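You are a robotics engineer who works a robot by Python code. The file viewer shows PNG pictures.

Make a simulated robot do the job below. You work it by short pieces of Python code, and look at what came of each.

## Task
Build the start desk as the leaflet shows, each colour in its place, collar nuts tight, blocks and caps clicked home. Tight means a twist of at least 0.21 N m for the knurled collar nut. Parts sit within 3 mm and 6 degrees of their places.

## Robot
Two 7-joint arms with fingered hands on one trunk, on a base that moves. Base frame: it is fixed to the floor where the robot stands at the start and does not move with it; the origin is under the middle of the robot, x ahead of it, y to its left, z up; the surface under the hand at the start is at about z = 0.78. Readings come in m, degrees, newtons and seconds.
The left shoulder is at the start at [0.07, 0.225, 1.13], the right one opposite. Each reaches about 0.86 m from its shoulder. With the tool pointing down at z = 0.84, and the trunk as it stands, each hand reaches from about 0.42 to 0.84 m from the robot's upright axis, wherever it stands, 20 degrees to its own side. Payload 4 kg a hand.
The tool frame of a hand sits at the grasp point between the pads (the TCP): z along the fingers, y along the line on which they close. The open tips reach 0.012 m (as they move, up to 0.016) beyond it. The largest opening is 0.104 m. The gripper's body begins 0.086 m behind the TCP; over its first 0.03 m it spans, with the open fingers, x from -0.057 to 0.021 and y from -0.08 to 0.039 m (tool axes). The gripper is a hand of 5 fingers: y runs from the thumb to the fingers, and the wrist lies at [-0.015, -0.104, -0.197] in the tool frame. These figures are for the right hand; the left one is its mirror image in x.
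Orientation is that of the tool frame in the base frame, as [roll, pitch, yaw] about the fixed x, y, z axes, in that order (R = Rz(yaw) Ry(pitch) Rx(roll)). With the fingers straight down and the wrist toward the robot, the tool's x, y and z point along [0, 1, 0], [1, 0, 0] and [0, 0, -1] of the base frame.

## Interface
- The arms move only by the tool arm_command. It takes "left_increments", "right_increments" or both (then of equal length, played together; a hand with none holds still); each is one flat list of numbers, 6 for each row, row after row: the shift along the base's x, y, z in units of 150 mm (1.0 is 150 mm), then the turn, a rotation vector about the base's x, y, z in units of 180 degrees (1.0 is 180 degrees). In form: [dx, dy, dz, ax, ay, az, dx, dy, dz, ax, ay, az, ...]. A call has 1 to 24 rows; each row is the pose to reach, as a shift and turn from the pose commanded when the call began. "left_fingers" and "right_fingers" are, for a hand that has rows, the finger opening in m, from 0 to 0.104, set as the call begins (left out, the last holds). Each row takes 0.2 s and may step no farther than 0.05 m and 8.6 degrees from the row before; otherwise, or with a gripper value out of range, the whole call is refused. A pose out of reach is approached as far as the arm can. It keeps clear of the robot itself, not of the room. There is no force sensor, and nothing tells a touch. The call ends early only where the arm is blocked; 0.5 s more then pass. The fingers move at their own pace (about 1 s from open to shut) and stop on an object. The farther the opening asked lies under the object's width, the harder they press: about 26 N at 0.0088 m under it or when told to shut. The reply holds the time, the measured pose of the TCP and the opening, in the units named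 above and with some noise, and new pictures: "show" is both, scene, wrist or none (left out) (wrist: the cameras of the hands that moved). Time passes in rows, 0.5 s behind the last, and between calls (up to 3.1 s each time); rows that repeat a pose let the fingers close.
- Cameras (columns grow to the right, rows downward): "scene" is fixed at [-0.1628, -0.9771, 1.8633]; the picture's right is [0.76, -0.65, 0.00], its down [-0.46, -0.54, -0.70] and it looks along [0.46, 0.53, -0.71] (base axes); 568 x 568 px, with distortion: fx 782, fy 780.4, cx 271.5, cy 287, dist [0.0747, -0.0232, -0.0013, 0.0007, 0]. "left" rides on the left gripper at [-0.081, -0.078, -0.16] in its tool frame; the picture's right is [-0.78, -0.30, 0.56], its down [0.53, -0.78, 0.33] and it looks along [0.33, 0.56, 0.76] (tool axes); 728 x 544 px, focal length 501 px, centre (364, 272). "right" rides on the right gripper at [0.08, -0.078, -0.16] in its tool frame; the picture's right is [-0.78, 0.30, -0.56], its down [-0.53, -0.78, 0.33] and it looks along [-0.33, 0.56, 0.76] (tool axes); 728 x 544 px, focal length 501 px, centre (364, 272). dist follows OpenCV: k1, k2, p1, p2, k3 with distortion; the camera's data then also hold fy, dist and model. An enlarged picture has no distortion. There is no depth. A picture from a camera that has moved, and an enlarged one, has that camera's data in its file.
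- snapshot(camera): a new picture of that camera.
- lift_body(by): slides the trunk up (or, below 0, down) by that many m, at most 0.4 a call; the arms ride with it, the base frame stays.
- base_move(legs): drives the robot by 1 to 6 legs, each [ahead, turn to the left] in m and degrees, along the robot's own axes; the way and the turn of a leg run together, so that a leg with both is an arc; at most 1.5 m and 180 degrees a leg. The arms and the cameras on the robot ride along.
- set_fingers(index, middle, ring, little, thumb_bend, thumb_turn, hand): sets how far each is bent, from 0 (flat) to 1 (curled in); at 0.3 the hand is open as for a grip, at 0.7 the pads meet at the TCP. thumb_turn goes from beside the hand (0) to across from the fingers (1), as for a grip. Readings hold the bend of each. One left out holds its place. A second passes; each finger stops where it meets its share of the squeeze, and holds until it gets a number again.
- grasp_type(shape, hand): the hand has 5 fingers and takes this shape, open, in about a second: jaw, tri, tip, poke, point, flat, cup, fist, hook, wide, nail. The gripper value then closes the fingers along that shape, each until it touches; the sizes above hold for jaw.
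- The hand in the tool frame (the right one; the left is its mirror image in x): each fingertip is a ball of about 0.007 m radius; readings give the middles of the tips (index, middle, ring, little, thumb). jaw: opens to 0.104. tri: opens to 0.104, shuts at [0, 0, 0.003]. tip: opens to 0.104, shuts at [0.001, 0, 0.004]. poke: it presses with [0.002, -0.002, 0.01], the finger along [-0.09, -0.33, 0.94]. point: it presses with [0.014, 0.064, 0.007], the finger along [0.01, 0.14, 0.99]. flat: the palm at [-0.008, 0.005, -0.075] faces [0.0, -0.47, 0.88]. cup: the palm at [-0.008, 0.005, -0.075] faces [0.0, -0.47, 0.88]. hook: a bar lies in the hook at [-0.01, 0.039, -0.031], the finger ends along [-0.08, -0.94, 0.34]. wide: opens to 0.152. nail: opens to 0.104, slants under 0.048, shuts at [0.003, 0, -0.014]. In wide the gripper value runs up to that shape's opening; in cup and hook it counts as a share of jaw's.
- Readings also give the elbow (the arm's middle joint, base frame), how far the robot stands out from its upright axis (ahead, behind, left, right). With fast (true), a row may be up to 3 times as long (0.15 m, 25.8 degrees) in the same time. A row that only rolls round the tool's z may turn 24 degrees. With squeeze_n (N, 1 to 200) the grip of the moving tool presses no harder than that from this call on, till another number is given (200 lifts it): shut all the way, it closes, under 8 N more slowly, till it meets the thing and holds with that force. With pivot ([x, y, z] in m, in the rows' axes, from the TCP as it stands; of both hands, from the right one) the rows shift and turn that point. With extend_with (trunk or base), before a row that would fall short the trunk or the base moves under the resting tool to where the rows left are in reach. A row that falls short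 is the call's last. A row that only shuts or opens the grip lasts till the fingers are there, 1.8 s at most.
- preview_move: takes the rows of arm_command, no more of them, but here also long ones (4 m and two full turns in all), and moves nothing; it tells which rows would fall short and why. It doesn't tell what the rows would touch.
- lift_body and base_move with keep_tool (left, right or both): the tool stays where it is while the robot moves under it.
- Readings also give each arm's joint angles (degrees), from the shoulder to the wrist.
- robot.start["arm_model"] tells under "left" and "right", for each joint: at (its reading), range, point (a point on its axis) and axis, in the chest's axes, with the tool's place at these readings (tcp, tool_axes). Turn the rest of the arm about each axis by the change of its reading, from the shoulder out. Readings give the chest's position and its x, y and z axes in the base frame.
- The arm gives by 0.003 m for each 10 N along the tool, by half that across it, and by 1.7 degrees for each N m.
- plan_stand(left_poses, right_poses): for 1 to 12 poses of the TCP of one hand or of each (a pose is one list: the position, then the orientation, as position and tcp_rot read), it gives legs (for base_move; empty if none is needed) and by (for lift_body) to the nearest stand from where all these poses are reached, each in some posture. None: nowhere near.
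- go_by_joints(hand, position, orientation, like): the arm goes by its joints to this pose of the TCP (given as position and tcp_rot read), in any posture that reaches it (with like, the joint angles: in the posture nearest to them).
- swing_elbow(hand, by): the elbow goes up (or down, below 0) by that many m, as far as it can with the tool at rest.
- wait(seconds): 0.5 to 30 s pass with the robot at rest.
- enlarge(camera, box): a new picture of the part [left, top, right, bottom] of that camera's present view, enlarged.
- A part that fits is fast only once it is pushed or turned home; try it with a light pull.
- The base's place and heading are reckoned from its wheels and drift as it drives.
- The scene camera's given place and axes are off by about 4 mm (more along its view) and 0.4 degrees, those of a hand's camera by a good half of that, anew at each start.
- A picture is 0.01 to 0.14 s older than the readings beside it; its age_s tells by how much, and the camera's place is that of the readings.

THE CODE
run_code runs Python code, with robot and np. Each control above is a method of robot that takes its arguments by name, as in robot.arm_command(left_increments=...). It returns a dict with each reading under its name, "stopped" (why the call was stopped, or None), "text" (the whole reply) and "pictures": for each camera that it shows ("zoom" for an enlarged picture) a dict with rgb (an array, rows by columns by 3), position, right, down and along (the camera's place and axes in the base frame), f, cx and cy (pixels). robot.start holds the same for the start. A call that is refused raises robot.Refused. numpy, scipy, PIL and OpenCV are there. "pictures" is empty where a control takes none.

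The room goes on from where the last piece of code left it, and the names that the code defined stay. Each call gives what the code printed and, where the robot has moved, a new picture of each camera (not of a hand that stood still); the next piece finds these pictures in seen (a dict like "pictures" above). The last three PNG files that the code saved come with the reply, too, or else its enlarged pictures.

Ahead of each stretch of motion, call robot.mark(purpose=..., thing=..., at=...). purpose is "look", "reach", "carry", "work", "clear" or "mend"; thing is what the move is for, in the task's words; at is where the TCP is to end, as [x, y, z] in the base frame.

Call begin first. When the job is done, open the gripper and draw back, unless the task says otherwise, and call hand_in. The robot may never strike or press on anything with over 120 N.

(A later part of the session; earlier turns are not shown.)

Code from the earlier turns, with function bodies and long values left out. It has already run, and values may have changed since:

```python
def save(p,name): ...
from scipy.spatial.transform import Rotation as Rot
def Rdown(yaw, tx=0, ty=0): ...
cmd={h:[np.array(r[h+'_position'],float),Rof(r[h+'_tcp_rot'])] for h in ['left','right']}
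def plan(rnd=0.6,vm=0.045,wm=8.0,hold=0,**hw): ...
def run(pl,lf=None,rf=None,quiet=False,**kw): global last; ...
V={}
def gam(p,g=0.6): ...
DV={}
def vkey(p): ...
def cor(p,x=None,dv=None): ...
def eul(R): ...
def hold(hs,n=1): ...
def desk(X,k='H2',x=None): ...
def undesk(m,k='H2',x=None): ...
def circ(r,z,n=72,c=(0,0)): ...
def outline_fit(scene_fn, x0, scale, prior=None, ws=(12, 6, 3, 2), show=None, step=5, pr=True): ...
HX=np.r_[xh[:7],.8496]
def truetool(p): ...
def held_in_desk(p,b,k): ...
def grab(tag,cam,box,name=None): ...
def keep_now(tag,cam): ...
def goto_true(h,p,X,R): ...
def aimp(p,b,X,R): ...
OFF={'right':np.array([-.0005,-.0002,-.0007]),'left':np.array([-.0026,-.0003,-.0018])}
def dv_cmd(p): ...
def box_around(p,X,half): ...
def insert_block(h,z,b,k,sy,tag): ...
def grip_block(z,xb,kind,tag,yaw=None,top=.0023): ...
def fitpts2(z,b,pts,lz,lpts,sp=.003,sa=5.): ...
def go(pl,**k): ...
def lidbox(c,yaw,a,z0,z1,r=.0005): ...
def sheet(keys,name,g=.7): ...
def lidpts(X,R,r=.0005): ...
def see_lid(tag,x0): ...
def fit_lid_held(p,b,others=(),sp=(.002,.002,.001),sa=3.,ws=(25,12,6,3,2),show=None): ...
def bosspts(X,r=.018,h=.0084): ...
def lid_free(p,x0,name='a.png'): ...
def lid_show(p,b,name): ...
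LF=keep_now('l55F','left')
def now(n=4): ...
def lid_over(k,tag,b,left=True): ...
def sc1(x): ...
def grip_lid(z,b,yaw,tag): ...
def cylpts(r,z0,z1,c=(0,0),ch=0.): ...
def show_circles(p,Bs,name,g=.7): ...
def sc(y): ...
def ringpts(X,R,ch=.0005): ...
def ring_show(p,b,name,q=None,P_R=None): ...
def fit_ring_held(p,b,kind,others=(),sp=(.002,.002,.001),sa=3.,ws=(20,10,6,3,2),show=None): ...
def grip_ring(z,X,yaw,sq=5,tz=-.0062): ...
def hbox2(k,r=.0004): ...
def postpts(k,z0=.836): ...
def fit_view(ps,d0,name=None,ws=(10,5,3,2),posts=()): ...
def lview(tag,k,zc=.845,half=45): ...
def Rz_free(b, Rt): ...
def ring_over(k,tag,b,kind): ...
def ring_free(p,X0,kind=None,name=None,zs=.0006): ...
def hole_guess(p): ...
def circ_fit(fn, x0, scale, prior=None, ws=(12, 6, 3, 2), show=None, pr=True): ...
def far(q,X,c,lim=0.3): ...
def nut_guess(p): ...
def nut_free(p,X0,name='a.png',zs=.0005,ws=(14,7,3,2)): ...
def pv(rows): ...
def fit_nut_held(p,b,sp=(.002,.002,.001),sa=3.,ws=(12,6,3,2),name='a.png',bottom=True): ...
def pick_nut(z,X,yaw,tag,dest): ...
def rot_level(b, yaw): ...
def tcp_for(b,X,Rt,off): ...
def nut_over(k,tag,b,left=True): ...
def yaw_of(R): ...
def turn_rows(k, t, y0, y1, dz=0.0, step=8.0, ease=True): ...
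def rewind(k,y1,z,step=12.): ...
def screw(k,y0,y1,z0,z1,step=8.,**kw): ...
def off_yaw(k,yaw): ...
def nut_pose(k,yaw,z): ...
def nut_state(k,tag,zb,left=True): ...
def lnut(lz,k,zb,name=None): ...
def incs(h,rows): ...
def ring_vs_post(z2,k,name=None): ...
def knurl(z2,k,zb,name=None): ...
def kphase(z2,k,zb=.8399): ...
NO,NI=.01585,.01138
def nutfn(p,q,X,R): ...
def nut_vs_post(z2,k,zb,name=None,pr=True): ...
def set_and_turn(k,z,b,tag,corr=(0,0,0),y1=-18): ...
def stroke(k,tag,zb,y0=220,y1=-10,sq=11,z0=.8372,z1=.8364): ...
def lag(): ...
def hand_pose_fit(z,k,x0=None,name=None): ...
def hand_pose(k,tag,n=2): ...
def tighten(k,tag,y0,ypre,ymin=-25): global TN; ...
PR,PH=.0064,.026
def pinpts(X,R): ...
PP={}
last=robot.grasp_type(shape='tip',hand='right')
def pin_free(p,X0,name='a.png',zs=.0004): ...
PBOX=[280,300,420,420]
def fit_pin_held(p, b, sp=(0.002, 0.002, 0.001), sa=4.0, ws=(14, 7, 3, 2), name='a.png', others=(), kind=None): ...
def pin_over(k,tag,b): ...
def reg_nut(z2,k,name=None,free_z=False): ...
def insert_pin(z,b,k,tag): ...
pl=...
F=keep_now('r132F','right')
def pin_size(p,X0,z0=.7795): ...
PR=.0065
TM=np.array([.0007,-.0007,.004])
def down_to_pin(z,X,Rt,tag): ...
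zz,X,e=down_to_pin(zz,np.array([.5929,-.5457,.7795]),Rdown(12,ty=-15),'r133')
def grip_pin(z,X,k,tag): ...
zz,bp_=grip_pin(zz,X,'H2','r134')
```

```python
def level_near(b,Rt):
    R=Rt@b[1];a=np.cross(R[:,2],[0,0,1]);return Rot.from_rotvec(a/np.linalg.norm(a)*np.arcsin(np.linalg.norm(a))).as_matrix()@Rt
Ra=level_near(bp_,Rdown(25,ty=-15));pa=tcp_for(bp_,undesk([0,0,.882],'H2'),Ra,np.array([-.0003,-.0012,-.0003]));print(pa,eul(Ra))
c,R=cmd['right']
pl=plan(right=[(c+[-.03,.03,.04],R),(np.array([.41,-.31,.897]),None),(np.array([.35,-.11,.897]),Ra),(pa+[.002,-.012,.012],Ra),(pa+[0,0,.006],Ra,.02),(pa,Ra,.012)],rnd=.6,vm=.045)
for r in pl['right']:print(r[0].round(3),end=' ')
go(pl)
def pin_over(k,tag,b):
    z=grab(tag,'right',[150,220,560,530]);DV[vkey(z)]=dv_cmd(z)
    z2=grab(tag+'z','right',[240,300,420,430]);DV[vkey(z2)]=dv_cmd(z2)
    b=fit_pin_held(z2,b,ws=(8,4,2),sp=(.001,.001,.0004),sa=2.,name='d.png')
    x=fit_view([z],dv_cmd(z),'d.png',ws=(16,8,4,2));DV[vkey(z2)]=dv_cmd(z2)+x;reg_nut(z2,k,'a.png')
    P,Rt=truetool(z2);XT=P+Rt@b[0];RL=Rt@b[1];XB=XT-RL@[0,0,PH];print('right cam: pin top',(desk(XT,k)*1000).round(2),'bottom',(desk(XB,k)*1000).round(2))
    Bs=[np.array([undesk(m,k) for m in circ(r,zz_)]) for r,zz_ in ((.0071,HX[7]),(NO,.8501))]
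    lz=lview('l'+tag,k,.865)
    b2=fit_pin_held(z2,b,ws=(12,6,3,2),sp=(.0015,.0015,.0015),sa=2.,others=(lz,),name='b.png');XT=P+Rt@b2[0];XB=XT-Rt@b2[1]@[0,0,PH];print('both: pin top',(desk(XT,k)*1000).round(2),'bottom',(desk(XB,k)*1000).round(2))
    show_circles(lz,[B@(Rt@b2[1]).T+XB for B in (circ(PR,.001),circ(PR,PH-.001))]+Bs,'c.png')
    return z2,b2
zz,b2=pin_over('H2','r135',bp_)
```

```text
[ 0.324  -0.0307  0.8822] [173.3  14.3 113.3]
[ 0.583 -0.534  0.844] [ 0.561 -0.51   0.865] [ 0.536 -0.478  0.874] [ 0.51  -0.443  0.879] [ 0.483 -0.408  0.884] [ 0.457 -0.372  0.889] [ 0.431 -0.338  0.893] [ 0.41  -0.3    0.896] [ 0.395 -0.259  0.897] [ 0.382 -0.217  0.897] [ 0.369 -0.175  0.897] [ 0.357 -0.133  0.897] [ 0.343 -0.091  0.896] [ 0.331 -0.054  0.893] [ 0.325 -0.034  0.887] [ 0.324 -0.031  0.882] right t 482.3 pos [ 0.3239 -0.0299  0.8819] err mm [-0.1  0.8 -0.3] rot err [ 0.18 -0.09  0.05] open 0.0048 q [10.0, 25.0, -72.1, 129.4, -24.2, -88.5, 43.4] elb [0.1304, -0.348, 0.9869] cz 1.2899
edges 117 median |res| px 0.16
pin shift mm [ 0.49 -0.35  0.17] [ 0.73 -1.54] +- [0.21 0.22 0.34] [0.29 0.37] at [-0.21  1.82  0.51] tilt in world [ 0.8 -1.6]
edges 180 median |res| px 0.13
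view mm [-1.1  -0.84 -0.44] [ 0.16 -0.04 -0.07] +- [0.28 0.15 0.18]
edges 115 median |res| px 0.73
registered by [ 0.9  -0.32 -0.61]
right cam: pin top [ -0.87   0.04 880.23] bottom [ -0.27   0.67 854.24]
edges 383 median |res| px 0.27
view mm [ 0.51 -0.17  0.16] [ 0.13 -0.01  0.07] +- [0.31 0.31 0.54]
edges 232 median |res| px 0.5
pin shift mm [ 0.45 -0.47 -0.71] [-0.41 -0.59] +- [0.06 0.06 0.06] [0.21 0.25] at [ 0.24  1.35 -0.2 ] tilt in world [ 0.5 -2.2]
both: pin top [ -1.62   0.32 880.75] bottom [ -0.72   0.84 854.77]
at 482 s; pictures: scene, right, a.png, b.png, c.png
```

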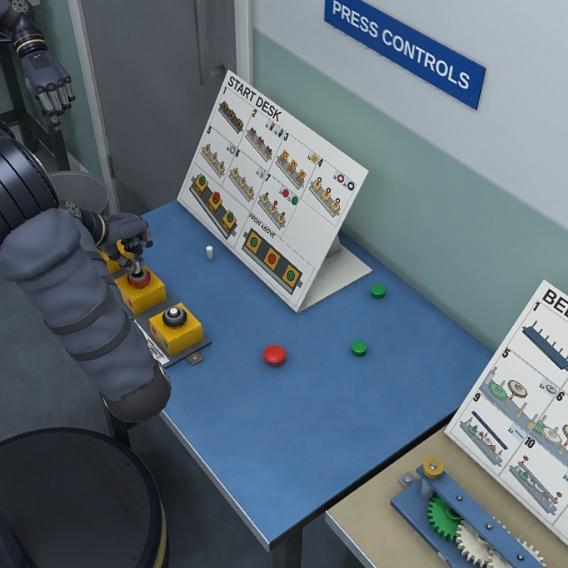

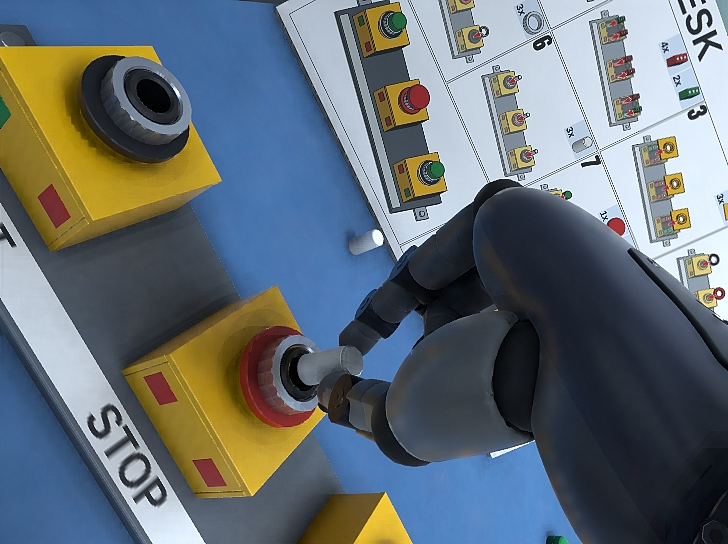

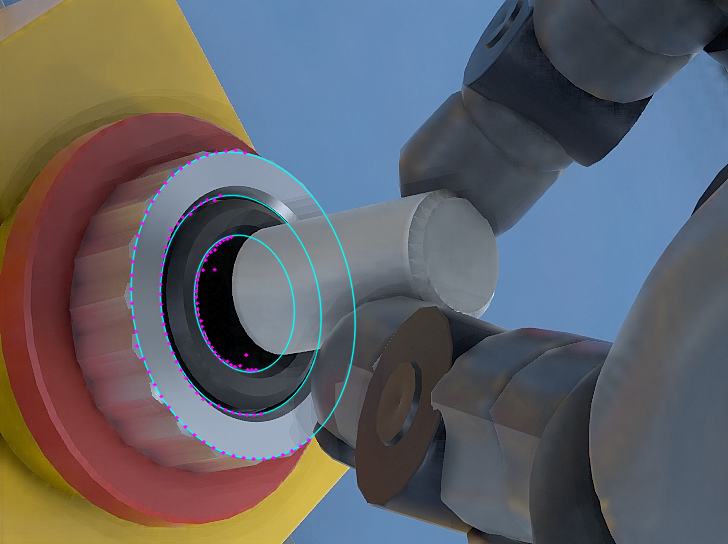

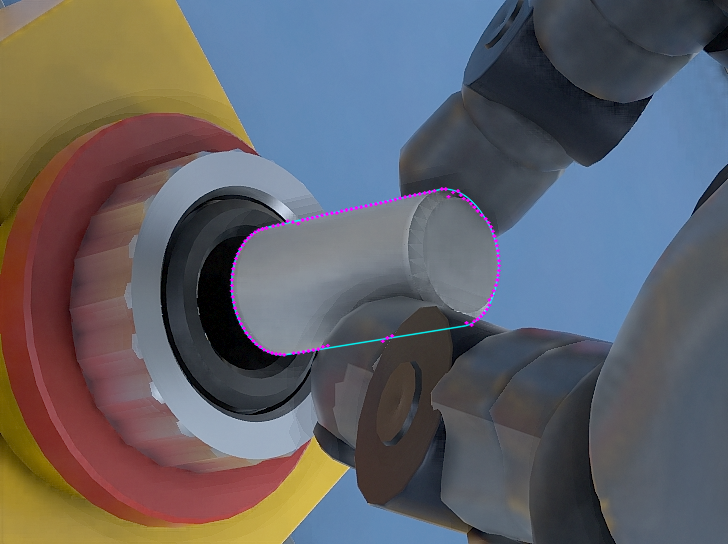

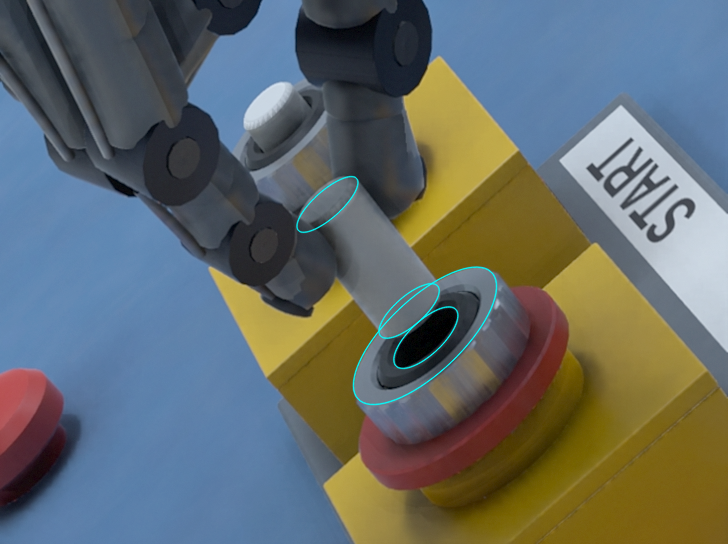

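```python
insert_pin(zz,b2,'H2','r136')
```

```text
down 0.014104436139190324
right t 483.7 pos [ 0.3247 -0.03    0.8693] err mm [-0.9  1.1  1.2] rot err [-0.04  0.16 -0.02] open 0.0058 q [11.1, 24.6, -72.1, 127.1, -21.5, -88.7, 43.4] elb [0.134, -0.345, 0.9863] cz 1.2892
[[ 0.0006  0.012   0.0041]
 [ 0.0007 -0.0108  0.0033]]
at 484 s; pictures: scene, right, a.png, b.png
```

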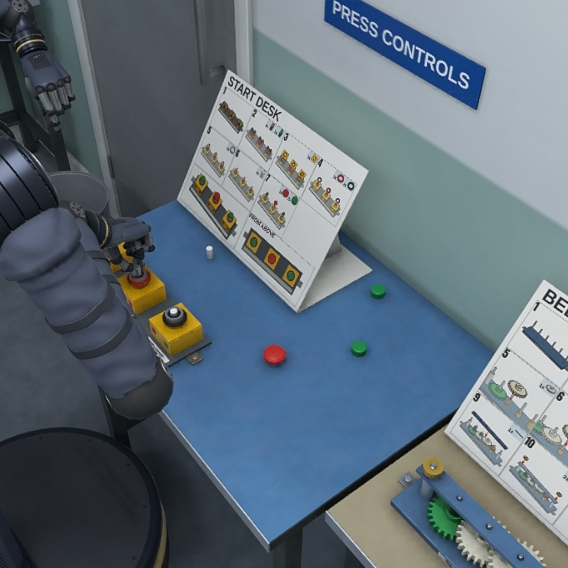

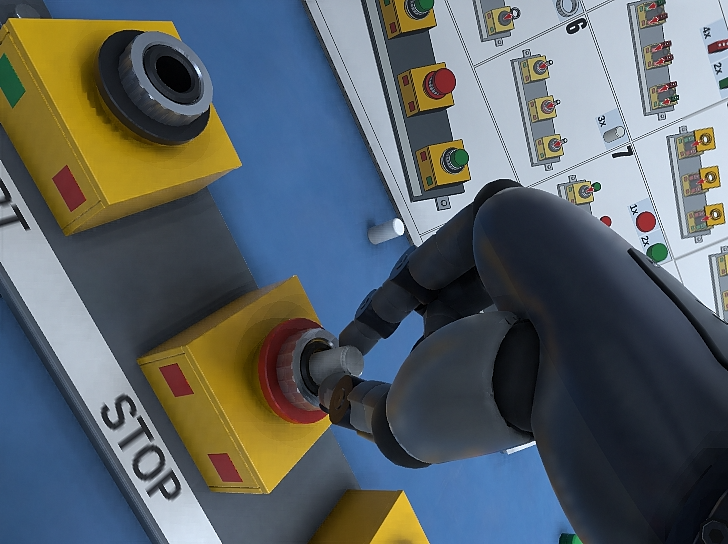

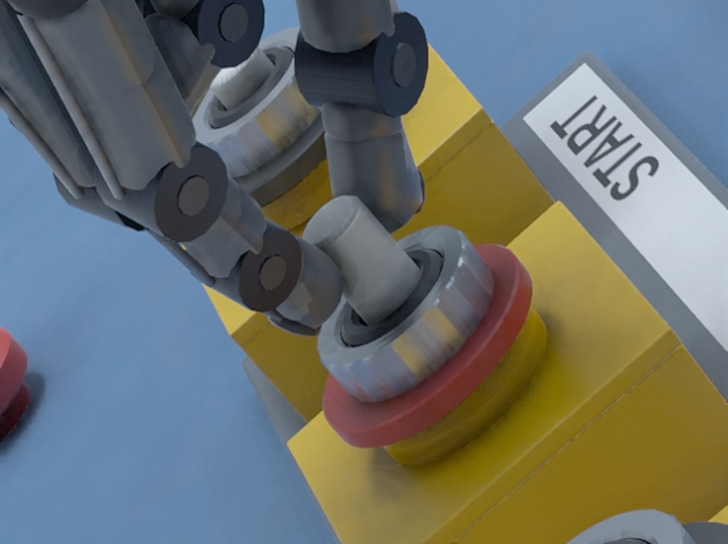

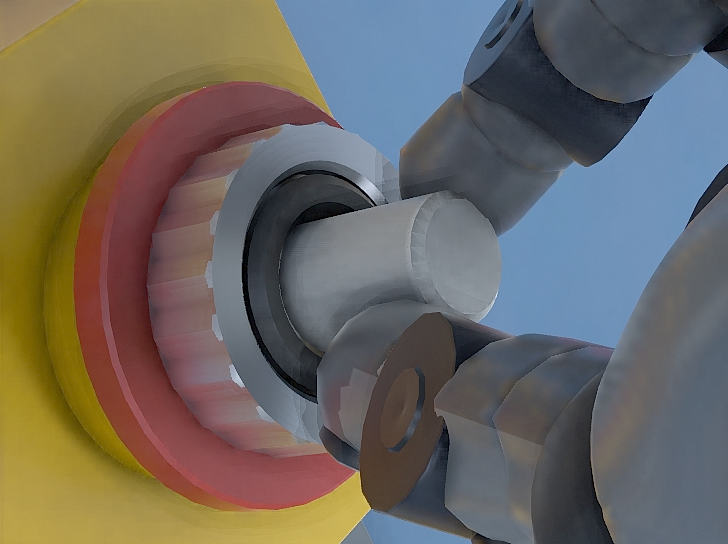

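```python
robot.mark(purpose='clear',thing='white pin',at=[0.326,-0.031,0.89])
run(hold(['right'],1),rf=.028)
save(gam(grab('l137','left',box_around(LF,undesk([0,-.04,.855],'H2'),50)),.6),'c.png')
c,R=cmd['right'];Rt=Rdown(15);ph=np.r_[PP['B'][:2],.832]-OFF['right']
pl=plan(right=[(c+[0,0,.018],R,.02),(np.array([.40,-.027,.89]),Rdown(20,ty=-6)),(np.array([.48,-.023,.868]),Rt),(ph+[0,0,.012],Rt,.025),(ph,Rt,.02)],rnd=.5)
for r in pl['right']:print(r[0].round(3),end=' ')
robot.mark(purpose='reach',thing='white pin',at=[0.496,-0.023,0.806])
go(pl)
F=keep_now('r137F','right');zz=grab('r137','right',box_around(F,PP['B']+[0,0,.013],55));DV[vkey(zz)]=dv_cmd(zz)
X=pin_free(zz,PP['B']+[0,.001,-.0003]);pin_size(zz,X)
```

```text
right t 485.2 pos [ 0.3246 -0.0299  0.8693] err mm [-1.   1.2  1.2] rot err [-0.04  0.16 -0.02] open 0.0261 q [11.1, 24.6, -72.1, 127.1, -21.5, -88.6, 43.4] elb [0.134, -0.345, 0.9863] cz 1.2892
[ 0.327 -0.031  0.877] [ 0.346 -0.03   0.886] [ 0.384 -0.028  0.888] [ 0.423 -0.026  0.883] [ 0.46  -0.024  0.873] [ 0.485 -0.023  0.858] [ 0.495 -0.023  0.842] [ 0.497 -0.023  0.833] right t 487.2 pos [ 0.4968 -0.0219  0.832 ] err mm [ 0.2  0.8 -0.7] rot err [-0.24  0.14 -0.  ] open 0.0261 q [22.9, 16.7, -52.0, 98.1, 5.2, -70.1, 40.1] elb [0.2053, -0.3036, 0.9962] cz 1.2894
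edges 42 median |res| px 0.18
pin [ 0.497  -0.0212  0.7796] [0.21 0.13 0.38] top in tool [ 1.48  1.34 26.39]
edges 122 median |res| px 0.15
size fit [ 0.4972 -0.0213  0.0065  0.0258]
at 487 s; pictures: scene, right, c.png, a.png, b.png
```

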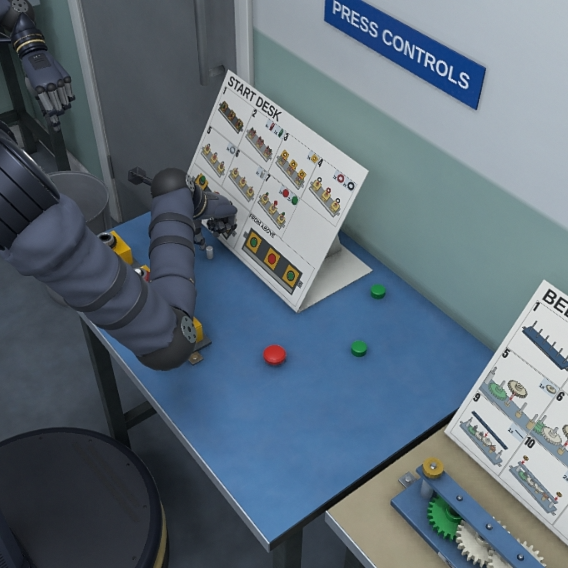

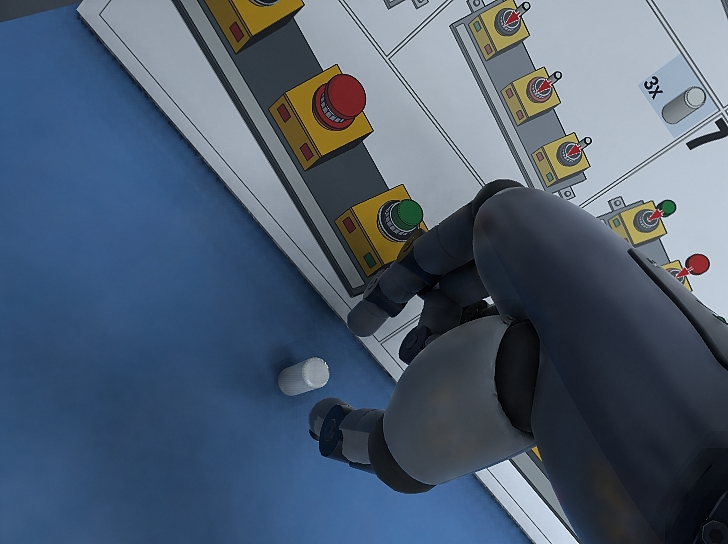

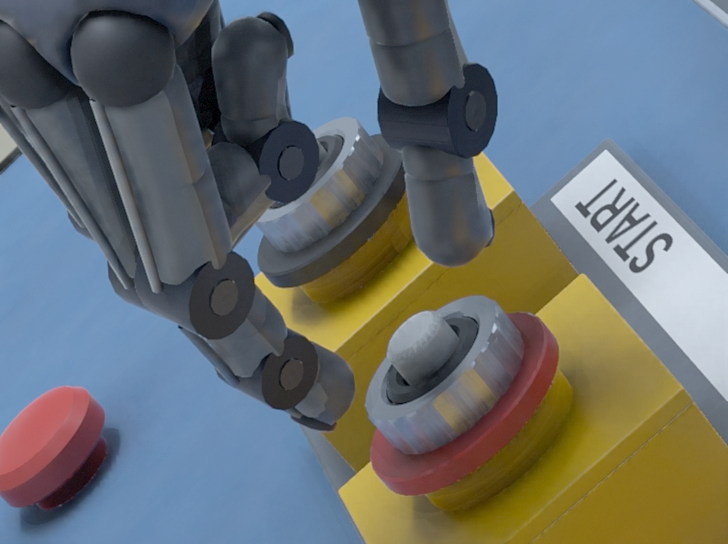

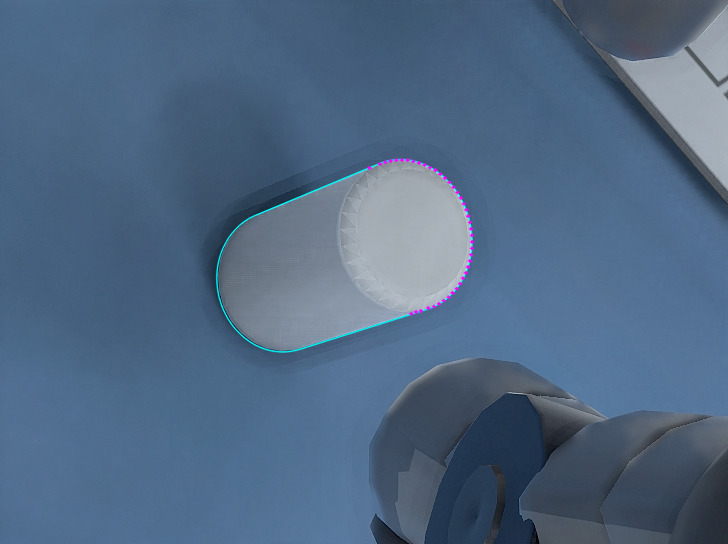

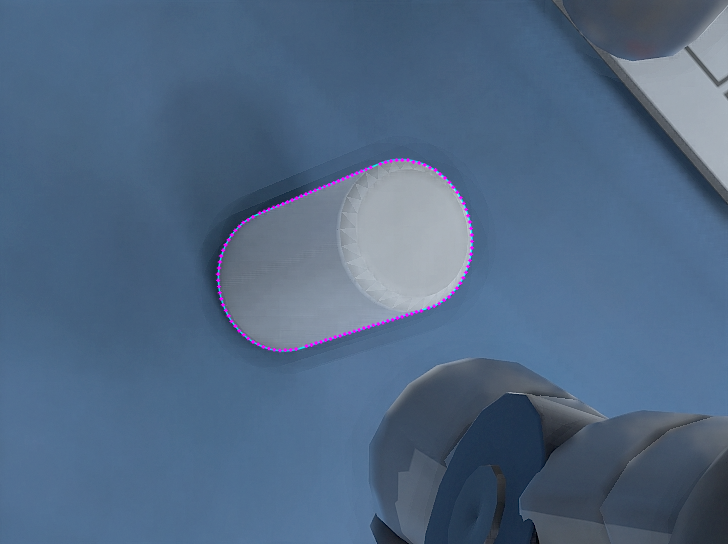

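```python
p=grab('r137leaf','right',[580,150,728,300]);save(p,'c.png')
TM=np.array([.0006,-.0002,.004])
zz,X,e=down_to_pin(zz,np.array([.4971,-.0212,.7796]),Rdown(15),'r138')
if np.linalg.norm(e[:2])>.0011:
    c,R=cmd['right'];run({'right':[(c+np.r_[e[:2],0],R)]},quiet=True);X=X-np.r_[e[:2],0]
zz,bp_=grip_pin(zz,X,'H1','r139')
```

```text
right t 488.5 pos [ 0.4997 -0.0209  0.8062] err mm [1.8 0.6 0.4] rot err [ 0.13 -0.07 -0.01] open 0.0261 q [22.3, 16.4, -53.4, 93.8, 3.8, -65.1, 41.5] elb [0.2041, -0.3024, 0.9993] cz 1.2913
[[ 0.0001  0.0215  0.0043]
 [-0.0009 -0.0216  0.0027]]
edges 128 median |res| px 0.22
pin [ 0.4965 -0.0216  0.7782] off the pinch (tool) mm [-0.19 -0.69  1.4 ]
[[ 0.0009  0.0103  0.0055]
 [ 0.001  -0.0128  0.0028]]
right t 490.8 pos [ 0.4983 -0.0218  0.8299] err mm [ 0.4 -0.3  0.1] rot err [ 0.15 -0.16 -0.01] open 0.0057 q [23.1, 16.8, -52.5, 97.6, 5.1, -69.0, 40.8] elb [0.205, -0.3042, 0.9978] cz 1.2913
[[ 0.0009  0.0103  0.0055]
 [ 0.001  -0.0128  0.0028]]
edges 105 median |res| px 0.14
pin shift mm [-0.37  1.26 -0.2 ] [-1.04  2.8 ] +- [0.23 0.24 0.4 ] [0.2  0.33] at [0.04 0.39 0.7 ] tilt in world [-1.   2.7]
at 491 s; pictures: scene, right, c.png, a.png
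```

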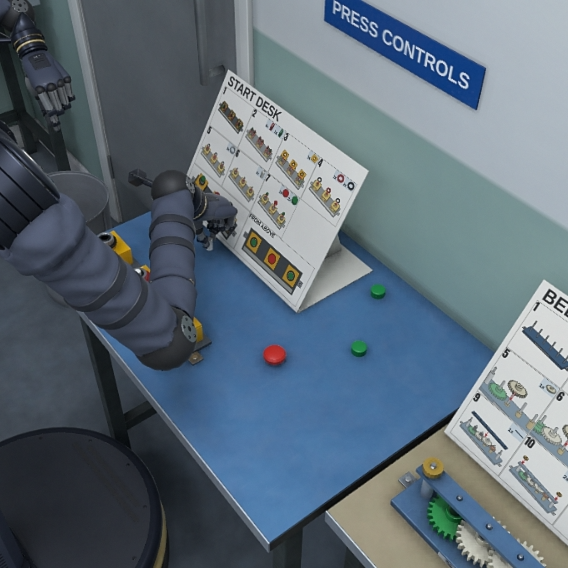

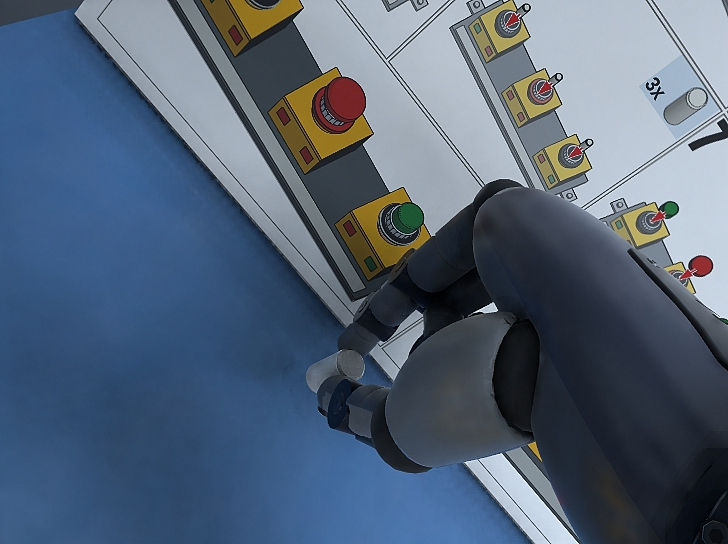

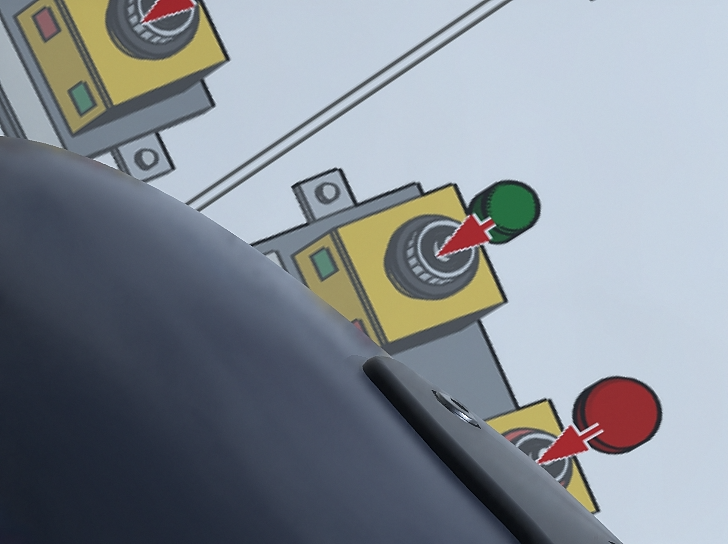

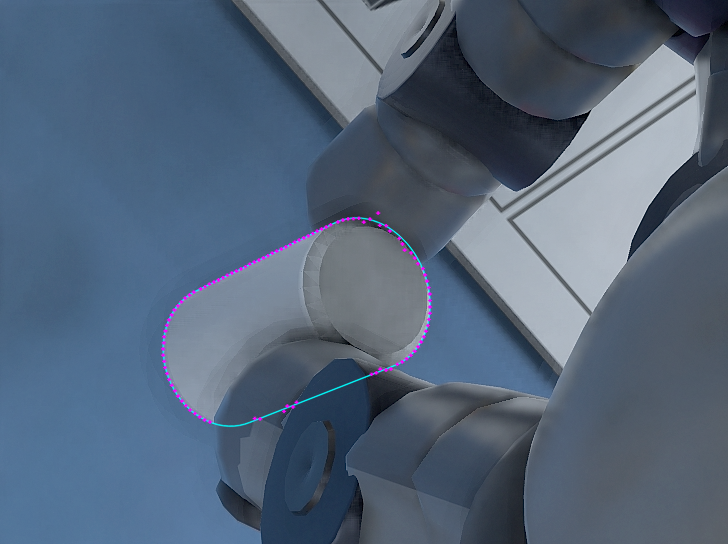

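```python
Ra=level_near(bp_,Rdown(35));pa=tcp_for(bp_,undesk([0,0,.882],'H1'),Ra,np.array([-.0002,-.0018,-.0008]));print(pa,eul(Ra))
c,R=cmd['right']
pl=plan(right=[(c+[-.02,.012,.04],R),(np.array([.40,.045,.897]),None),(pa+[.012,-.009,.012],Ra),(pa+[0,0,.006],Ra,.02),(pa,Ra,.012)],rnd=.6,vm=.04)
for r in pl['right']:print(r[0].round(3),end=' ')
go(pl)
zz,b2=pin_over('H1','r140',bp_)
```

```text
[0.3341 0.0946 0.8835] [176.9  -0.4 125. ]
[ 0.489 -0.016  0.846] [ 0.47  -0.004  0.868] [0.442 0.016 0.882] [0.413 0.036 0.892] [0.388 0.054 0.896] [0.367 0.07  0.896] [0.348 0.084 0.894] [0.337 0.093 0.888] [0.334 0.095 0.883] right t 493.1 pos [0.3353 0.0949 0.8843] err mm [1.2 0.3 0.8] rot err [-0.    0.21  0.19] open 0.0057 q [18.2, 11.4, -69.8, 117.0, -3.1, -80.3, 39.6] elb [0.1797, -0.2697, 0.981] cz 1.2887
edges 101 median |res| px 0.25
pin shift mm [ 0.11 -0.04 -0.  ] [-0.04 -0.1 ] +- [0.21 0.22 0.35] [0.2  0.36] at [0.15 0.35 0.7 ] tilt in world [-0.  0.]
edges 163 median |res| px 0.19
view mm [ 0.55 -0.85  0.65] [-0.11  0.01  0.22] +- [0.36 0.23 0.25]
edges 106 median |res| px 1.31
registered by [ 0.75 -0.37 -0.04]
right cam: pin top [  0.88   0.49 882.7 ] bottom [  0.88   0.43 856.7 ]
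edges 337 median |res| px 0.29
view mm [ 0.83  0.06 -0.11] [0.1  0.12 0.08] +- [0.29 0.32 0.69]
edges 199 median |res| px 0.36
pin shift mm [ 0.52 -0.55 -0.42] [0.02 0.32] +- [0.06 0.05 0.04] [0.21 0.22] at [ 0.67 -0.2   0.28] tilt in world [-0.1  0.4]
both: pin top [  0.11   0.53 883.1 ] bottom [ -0.03   0.42 857.1 ]
at 493 s; pictures: scene, right, a.png, b.png, c.png
```

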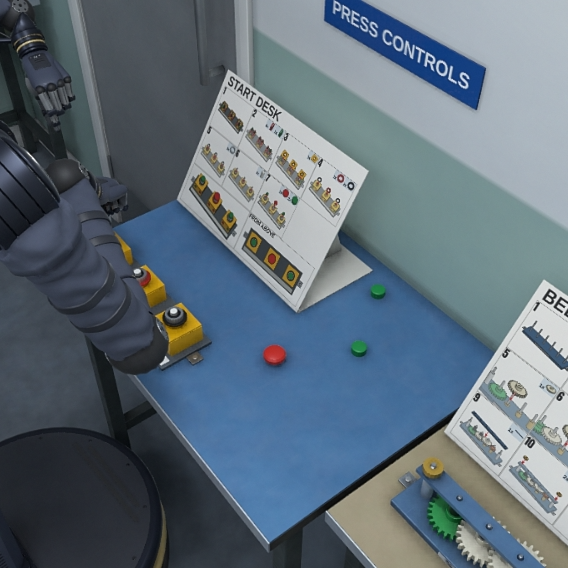

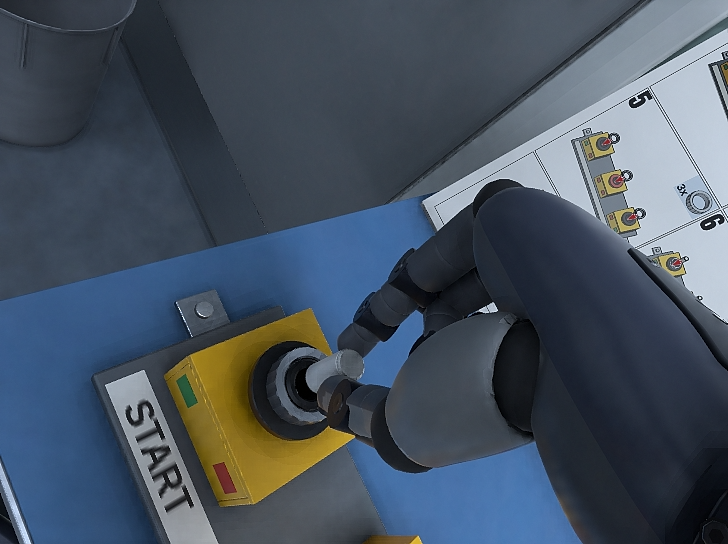

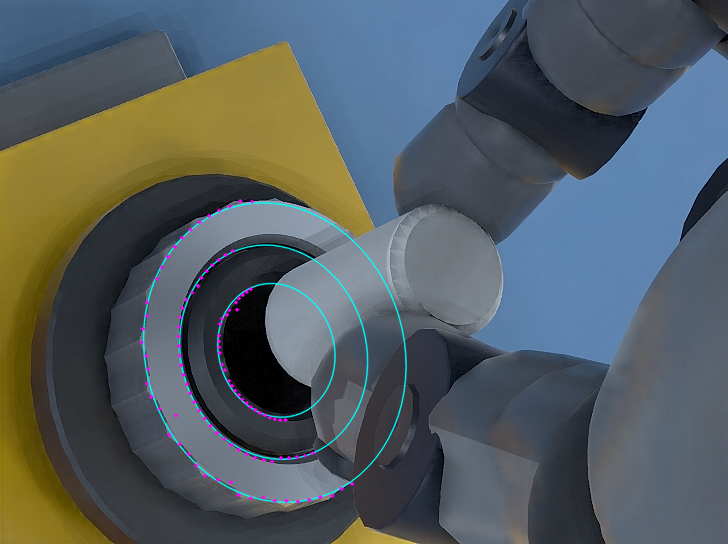

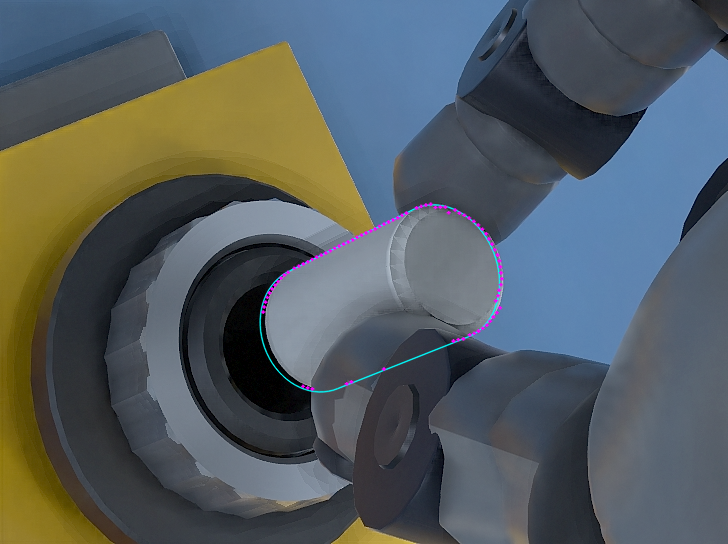

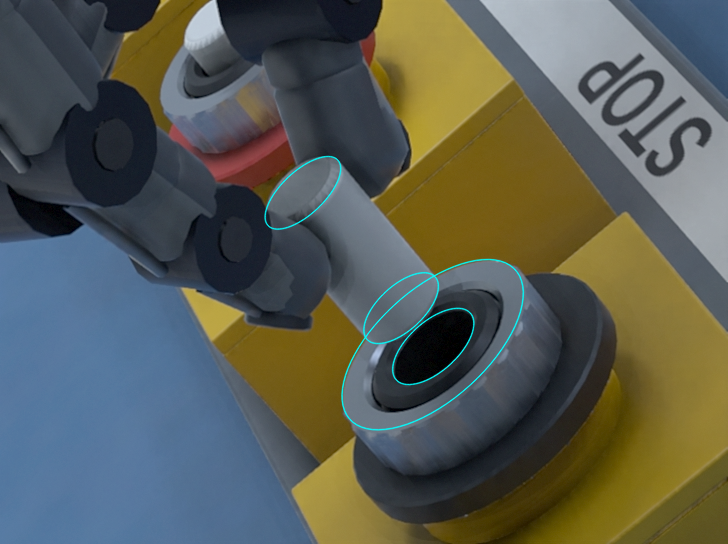

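```python
insert_pin(zz,b2,'H1','r141')
```

```text
down 0.017084843446907527
right t 494.6 pos [0.3341 0.0954 0.8679] err mm [0.2 1.3 1.5] rot err [0.11 0.05 0.09] open 0.0057 q [16.9, 12.2, -70.4, 115.0, -4.7, -76.7, 40.3] elb [0.1714, -0.2765, 0.9804] cz 1.2887
[[ 0.0009  0.0103  0.0055]
 [ 0.001  -0.0128  0.0028]]
at 495 s; pictures: scene, right, a.png, b.png
```

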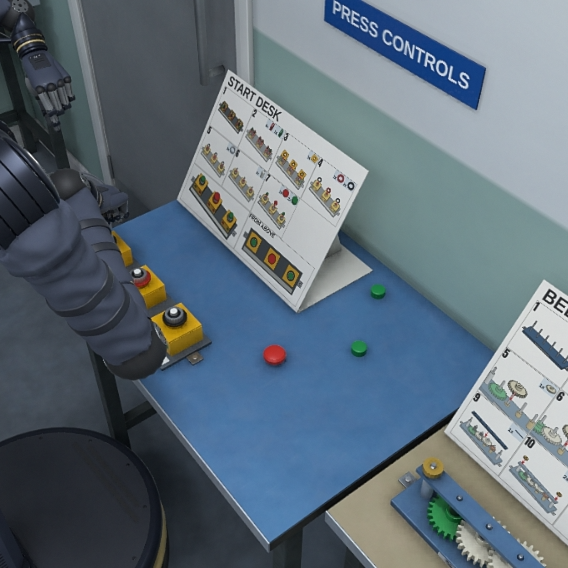

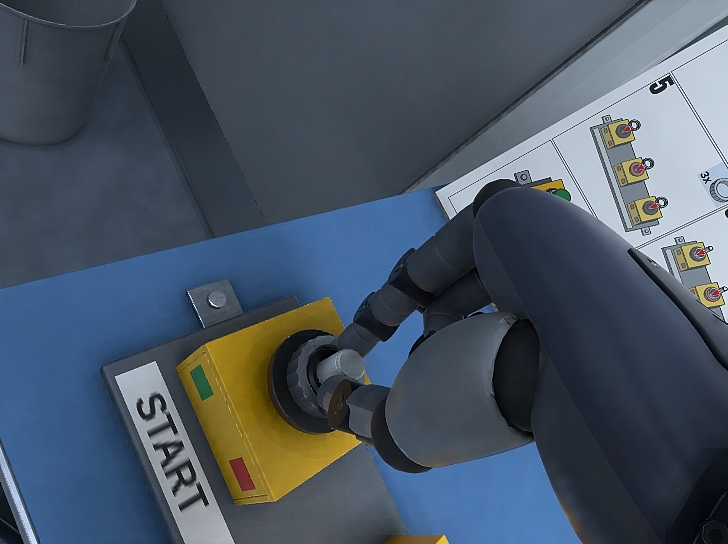

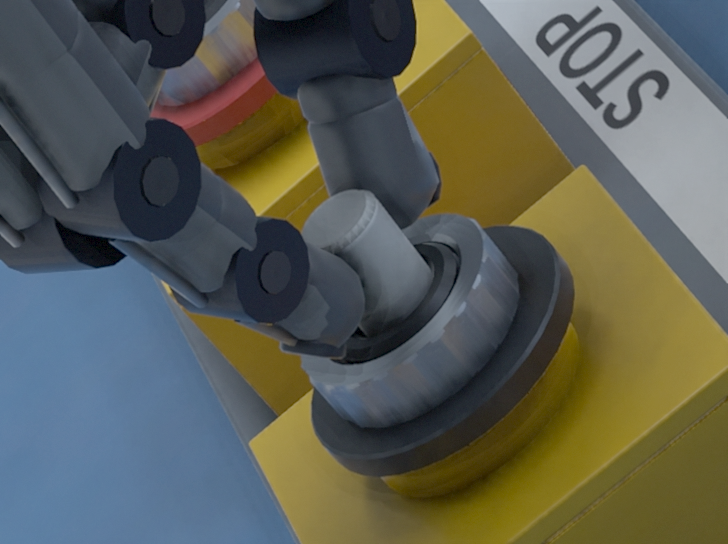

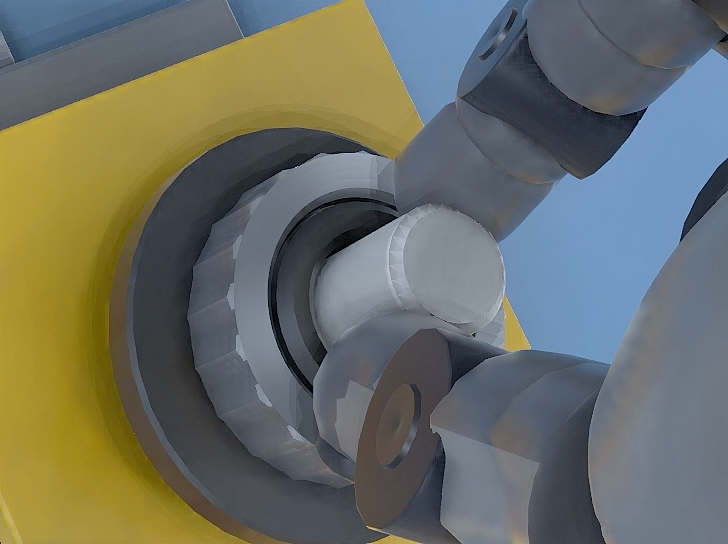

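```python
import inspect
print(cmd['right'][0], yaw_of(cmd['right'][1]) if callable(yaw_of) else None)
print(OFF)
print([k for k in V.keys()][-40:])
```

```text
[0.3339 0.0941 0.8664] 34.98998575710767
{'right': array([-0.0005, -0.0002, -0.0007]), 'left': array([-0.0026, -0.0003, -0.0018])}
['s2pinA', 's2pinB', 'r124bore', 'r125F', 'r125', 'r126', 'r127', 'r128', 'r129', 'r129z', 'lr129', 'lr129w', 'lr130', 'r130', 'l131', 'r131', 's131', 's131z', 'r132F', 'r132', 'r133', 'r134', 'r135', 'r135z', 'lr135', 'lr135w', 'lr136', 'r136', 'l137', 'r137F', 'r137', 'r137leaf', 'r138', 'r139', 'r140', 'r140z', 'lr140', 'lr140w', 'lr141', 'r141']
at 495 s; pictures: none, as the robot has not moved
```

```python
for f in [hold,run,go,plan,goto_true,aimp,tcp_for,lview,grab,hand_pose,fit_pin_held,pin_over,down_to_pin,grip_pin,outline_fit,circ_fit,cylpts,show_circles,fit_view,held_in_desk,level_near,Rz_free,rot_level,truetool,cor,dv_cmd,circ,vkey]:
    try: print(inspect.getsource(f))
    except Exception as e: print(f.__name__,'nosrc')
robot.mark(purpose='clear',thing='pin',at=[0.334,0.094,0.8664])
run(hold(['right'],1),rf=.028)
save(gam(grab('l142','left',box_around(LF,undesk([0,0,.855],0),45)),.6),'a.png');save(gam(grab('r142','right',[240,300,420,430]),.6),'b.png')
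```

```text
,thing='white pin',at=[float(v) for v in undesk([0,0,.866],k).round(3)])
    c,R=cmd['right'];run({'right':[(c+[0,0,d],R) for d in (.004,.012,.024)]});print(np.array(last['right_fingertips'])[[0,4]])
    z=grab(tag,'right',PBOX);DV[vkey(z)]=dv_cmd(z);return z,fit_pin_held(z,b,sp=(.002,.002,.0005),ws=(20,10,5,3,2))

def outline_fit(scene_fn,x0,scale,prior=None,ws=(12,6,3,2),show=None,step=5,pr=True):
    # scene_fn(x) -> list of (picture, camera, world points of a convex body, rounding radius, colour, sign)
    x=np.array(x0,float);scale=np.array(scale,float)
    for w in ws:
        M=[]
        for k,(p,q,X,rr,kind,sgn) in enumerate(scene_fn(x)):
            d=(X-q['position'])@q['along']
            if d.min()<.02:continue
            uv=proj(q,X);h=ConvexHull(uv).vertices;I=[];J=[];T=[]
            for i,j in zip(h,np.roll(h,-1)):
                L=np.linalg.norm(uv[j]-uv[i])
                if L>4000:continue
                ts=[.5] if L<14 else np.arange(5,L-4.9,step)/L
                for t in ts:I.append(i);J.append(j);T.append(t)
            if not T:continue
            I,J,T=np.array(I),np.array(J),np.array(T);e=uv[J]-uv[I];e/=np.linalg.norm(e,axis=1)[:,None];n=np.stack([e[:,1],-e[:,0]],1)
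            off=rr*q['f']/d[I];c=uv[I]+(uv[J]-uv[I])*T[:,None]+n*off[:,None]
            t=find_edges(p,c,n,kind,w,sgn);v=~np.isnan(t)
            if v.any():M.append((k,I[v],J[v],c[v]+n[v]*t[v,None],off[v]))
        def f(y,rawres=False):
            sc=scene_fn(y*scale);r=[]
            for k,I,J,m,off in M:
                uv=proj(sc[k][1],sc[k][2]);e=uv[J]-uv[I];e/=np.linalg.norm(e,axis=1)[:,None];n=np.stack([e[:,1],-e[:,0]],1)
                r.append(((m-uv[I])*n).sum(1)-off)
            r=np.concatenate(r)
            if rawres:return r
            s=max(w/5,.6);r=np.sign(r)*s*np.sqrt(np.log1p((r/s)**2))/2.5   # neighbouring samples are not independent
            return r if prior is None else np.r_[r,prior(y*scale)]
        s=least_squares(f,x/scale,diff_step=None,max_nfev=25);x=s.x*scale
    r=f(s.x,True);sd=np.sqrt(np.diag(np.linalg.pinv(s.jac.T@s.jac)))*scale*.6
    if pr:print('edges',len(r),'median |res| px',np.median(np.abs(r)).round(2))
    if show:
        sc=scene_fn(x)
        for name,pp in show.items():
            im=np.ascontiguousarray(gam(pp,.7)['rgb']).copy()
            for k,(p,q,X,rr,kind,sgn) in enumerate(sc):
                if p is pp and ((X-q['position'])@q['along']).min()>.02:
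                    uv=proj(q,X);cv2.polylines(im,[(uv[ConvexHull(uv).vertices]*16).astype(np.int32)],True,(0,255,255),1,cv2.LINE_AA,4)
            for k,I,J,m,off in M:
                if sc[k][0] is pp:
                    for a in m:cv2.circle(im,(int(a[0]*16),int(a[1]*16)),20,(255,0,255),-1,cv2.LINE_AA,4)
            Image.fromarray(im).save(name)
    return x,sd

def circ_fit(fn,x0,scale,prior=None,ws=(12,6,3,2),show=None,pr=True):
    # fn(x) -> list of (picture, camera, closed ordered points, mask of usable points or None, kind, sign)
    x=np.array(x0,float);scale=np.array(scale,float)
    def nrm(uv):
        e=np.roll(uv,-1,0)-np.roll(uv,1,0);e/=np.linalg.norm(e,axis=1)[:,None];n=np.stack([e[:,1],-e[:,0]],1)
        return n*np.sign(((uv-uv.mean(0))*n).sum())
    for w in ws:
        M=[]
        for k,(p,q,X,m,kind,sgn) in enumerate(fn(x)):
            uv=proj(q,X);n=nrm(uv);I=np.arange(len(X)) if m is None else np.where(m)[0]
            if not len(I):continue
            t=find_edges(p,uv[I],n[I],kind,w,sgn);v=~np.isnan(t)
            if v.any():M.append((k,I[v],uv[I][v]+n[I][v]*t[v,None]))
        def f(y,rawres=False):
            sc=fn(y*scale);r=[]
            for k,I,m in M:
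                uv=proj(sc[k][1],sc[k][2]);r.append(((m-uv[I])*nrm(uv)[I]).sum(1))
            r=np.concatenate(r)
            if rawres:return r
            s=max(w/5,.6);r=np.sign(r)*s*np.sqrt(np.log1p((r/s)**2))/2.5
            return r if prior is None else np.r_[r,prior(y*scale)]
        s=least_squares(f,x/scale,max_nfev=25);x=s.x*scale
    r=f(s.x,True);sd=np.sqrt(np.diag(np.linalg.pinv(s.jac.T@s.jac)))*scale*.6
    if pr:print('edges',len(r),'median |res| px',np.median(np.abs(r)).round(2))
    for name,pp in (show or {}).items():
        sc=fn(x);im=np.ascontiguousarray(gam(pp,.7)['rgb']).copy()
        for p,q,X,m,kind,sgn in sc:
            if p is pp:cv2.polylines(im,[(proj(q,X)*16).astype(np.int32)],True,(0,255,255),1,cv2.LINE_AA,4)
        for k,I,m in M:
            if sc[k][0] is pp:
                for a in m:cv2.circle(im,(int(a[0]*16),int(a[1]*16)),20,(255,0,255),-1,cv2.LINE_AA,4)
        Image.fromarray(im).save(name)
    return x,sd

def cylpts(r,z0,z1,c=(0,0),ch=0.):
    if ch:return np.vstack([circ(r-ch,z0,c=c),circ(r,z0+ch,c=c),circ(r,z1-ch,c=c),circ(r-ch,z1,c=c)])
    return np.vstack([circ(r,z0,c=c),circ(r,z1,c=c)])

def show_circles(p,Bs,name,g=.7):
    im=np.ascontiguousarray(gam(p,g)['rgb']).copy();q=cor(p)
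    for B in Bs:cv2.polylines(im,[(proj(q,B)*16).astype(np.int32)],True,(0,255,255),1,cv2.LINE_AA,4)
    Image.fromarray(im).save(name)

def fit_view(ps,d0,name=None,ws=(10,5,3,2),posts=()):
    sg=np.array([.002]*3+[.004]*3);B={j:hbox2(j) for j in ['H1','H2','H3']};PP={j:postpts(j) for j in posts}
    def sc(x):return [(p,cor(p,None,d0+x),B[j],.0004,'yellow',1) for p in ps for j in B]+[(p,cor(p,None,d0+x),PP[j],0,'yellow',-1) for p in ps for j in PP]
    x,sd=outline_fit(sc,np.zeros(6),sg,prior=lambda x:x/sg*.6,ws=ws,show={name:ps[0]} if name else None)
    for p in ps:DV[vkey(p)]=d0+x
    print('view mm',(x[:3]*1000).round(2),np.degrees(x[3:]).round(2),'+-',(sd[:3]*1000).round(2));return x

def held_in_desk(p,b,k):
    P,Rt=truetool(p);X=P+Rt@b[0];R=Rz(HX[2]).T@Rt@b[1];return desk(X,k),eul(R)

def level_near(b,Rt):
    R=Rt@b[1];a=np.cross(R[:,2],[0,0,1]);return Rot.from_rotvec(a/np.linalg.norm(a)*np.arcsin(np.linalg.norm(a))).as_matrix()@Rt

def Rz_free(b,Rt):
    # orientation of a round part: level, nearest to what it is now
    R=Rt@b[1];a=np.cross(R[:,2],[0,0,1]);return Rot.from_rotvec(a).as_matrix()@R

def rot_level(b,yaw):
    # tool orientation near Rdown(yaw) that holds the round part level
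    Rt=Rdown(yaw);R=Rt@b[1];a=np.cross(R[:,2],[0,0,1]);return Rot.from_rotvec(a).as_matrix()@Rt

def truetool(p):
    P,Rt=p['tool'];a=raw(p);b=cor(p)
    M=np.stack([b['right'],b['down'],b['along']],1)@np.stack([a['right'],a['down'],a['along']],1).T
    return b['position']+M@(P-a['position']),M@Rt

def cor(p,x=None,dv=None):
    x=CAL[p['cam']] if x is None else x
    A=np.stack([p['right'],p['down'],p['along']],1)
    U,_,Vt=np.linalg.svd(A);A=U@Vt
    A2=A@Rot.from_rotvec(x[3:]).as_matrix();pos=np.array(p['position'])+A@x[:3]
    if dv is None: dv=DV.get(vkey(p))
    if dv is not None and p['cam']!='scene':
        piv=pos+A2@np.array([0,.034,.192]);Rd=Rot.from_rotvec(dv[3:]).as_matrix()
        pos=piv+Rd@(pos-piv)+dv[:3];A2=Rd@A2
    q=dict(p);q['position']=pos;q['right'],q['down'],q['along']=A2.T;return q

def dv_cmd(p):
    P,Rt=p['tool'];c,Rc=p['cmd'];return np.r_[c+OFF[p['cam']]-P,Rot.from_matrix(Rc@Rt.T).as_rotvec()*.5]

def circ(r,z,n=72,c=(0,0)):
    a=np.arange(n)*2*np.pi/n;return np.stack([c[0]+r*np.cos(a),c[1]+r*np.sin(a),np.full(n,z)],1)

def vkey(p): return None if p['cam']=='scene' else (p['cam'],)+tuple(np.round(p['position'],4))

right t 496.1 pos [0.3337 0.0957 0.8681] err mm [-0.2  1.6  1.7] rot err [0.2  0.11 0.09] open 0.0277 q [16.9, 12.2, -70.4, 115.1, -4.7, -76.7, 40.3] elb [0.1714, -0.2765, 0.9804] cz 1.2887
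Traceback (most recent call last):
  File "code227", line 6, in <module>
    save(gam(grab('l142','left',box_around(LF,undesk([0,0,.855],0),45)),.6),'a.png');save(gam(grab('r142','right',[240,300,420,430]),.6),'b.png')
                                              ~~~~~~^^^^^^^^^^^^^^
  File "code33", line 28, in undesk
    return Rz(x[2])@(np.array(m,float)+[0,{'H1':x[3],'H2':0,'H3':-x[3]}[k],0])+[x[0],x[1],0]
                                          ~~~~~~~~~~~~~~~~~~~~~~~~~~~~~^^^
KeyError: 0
at 496 s; pictures: scene, right
```

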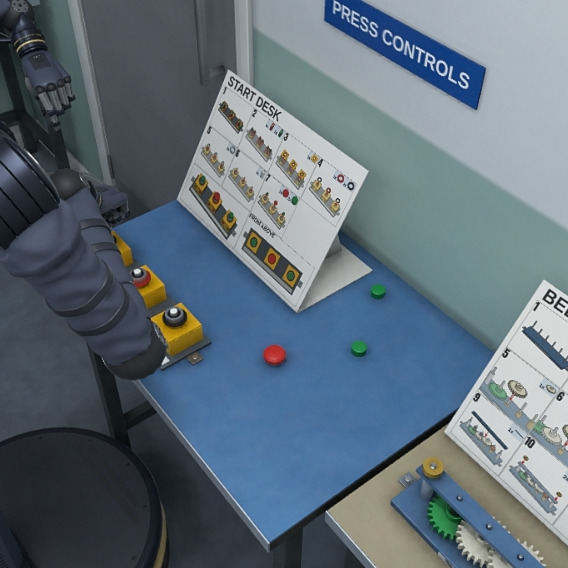

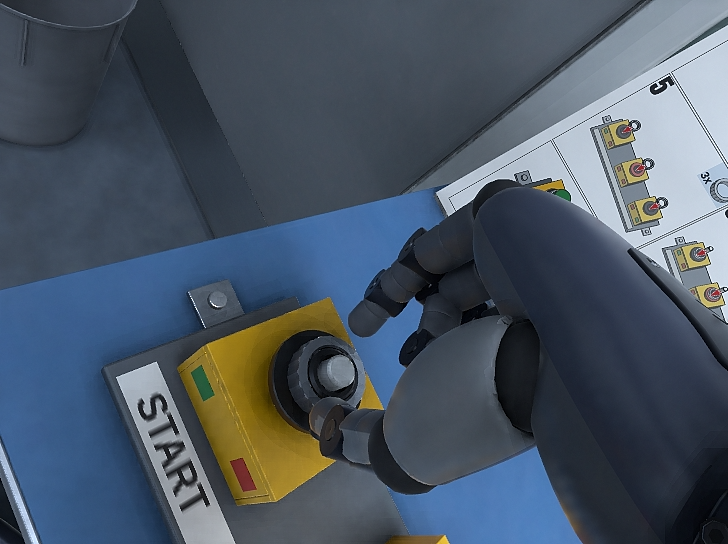

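```python
save(gam(grab('l142','left',box_around(LF,undesk([0,0,.855],'H1'),45)),.6),'a.png')
S=robot.snapshot(camera='scene')['pictures']['scene']
save(gam(grab('s142caps','scene',[255,270,395,380]),.8),'b.png')
save(gam(grab('s142leaf','scene',[235,175,325,265]),.9),'c.png')
```

```text
at 496 s; pictures: a.png, b.png, c.png
```

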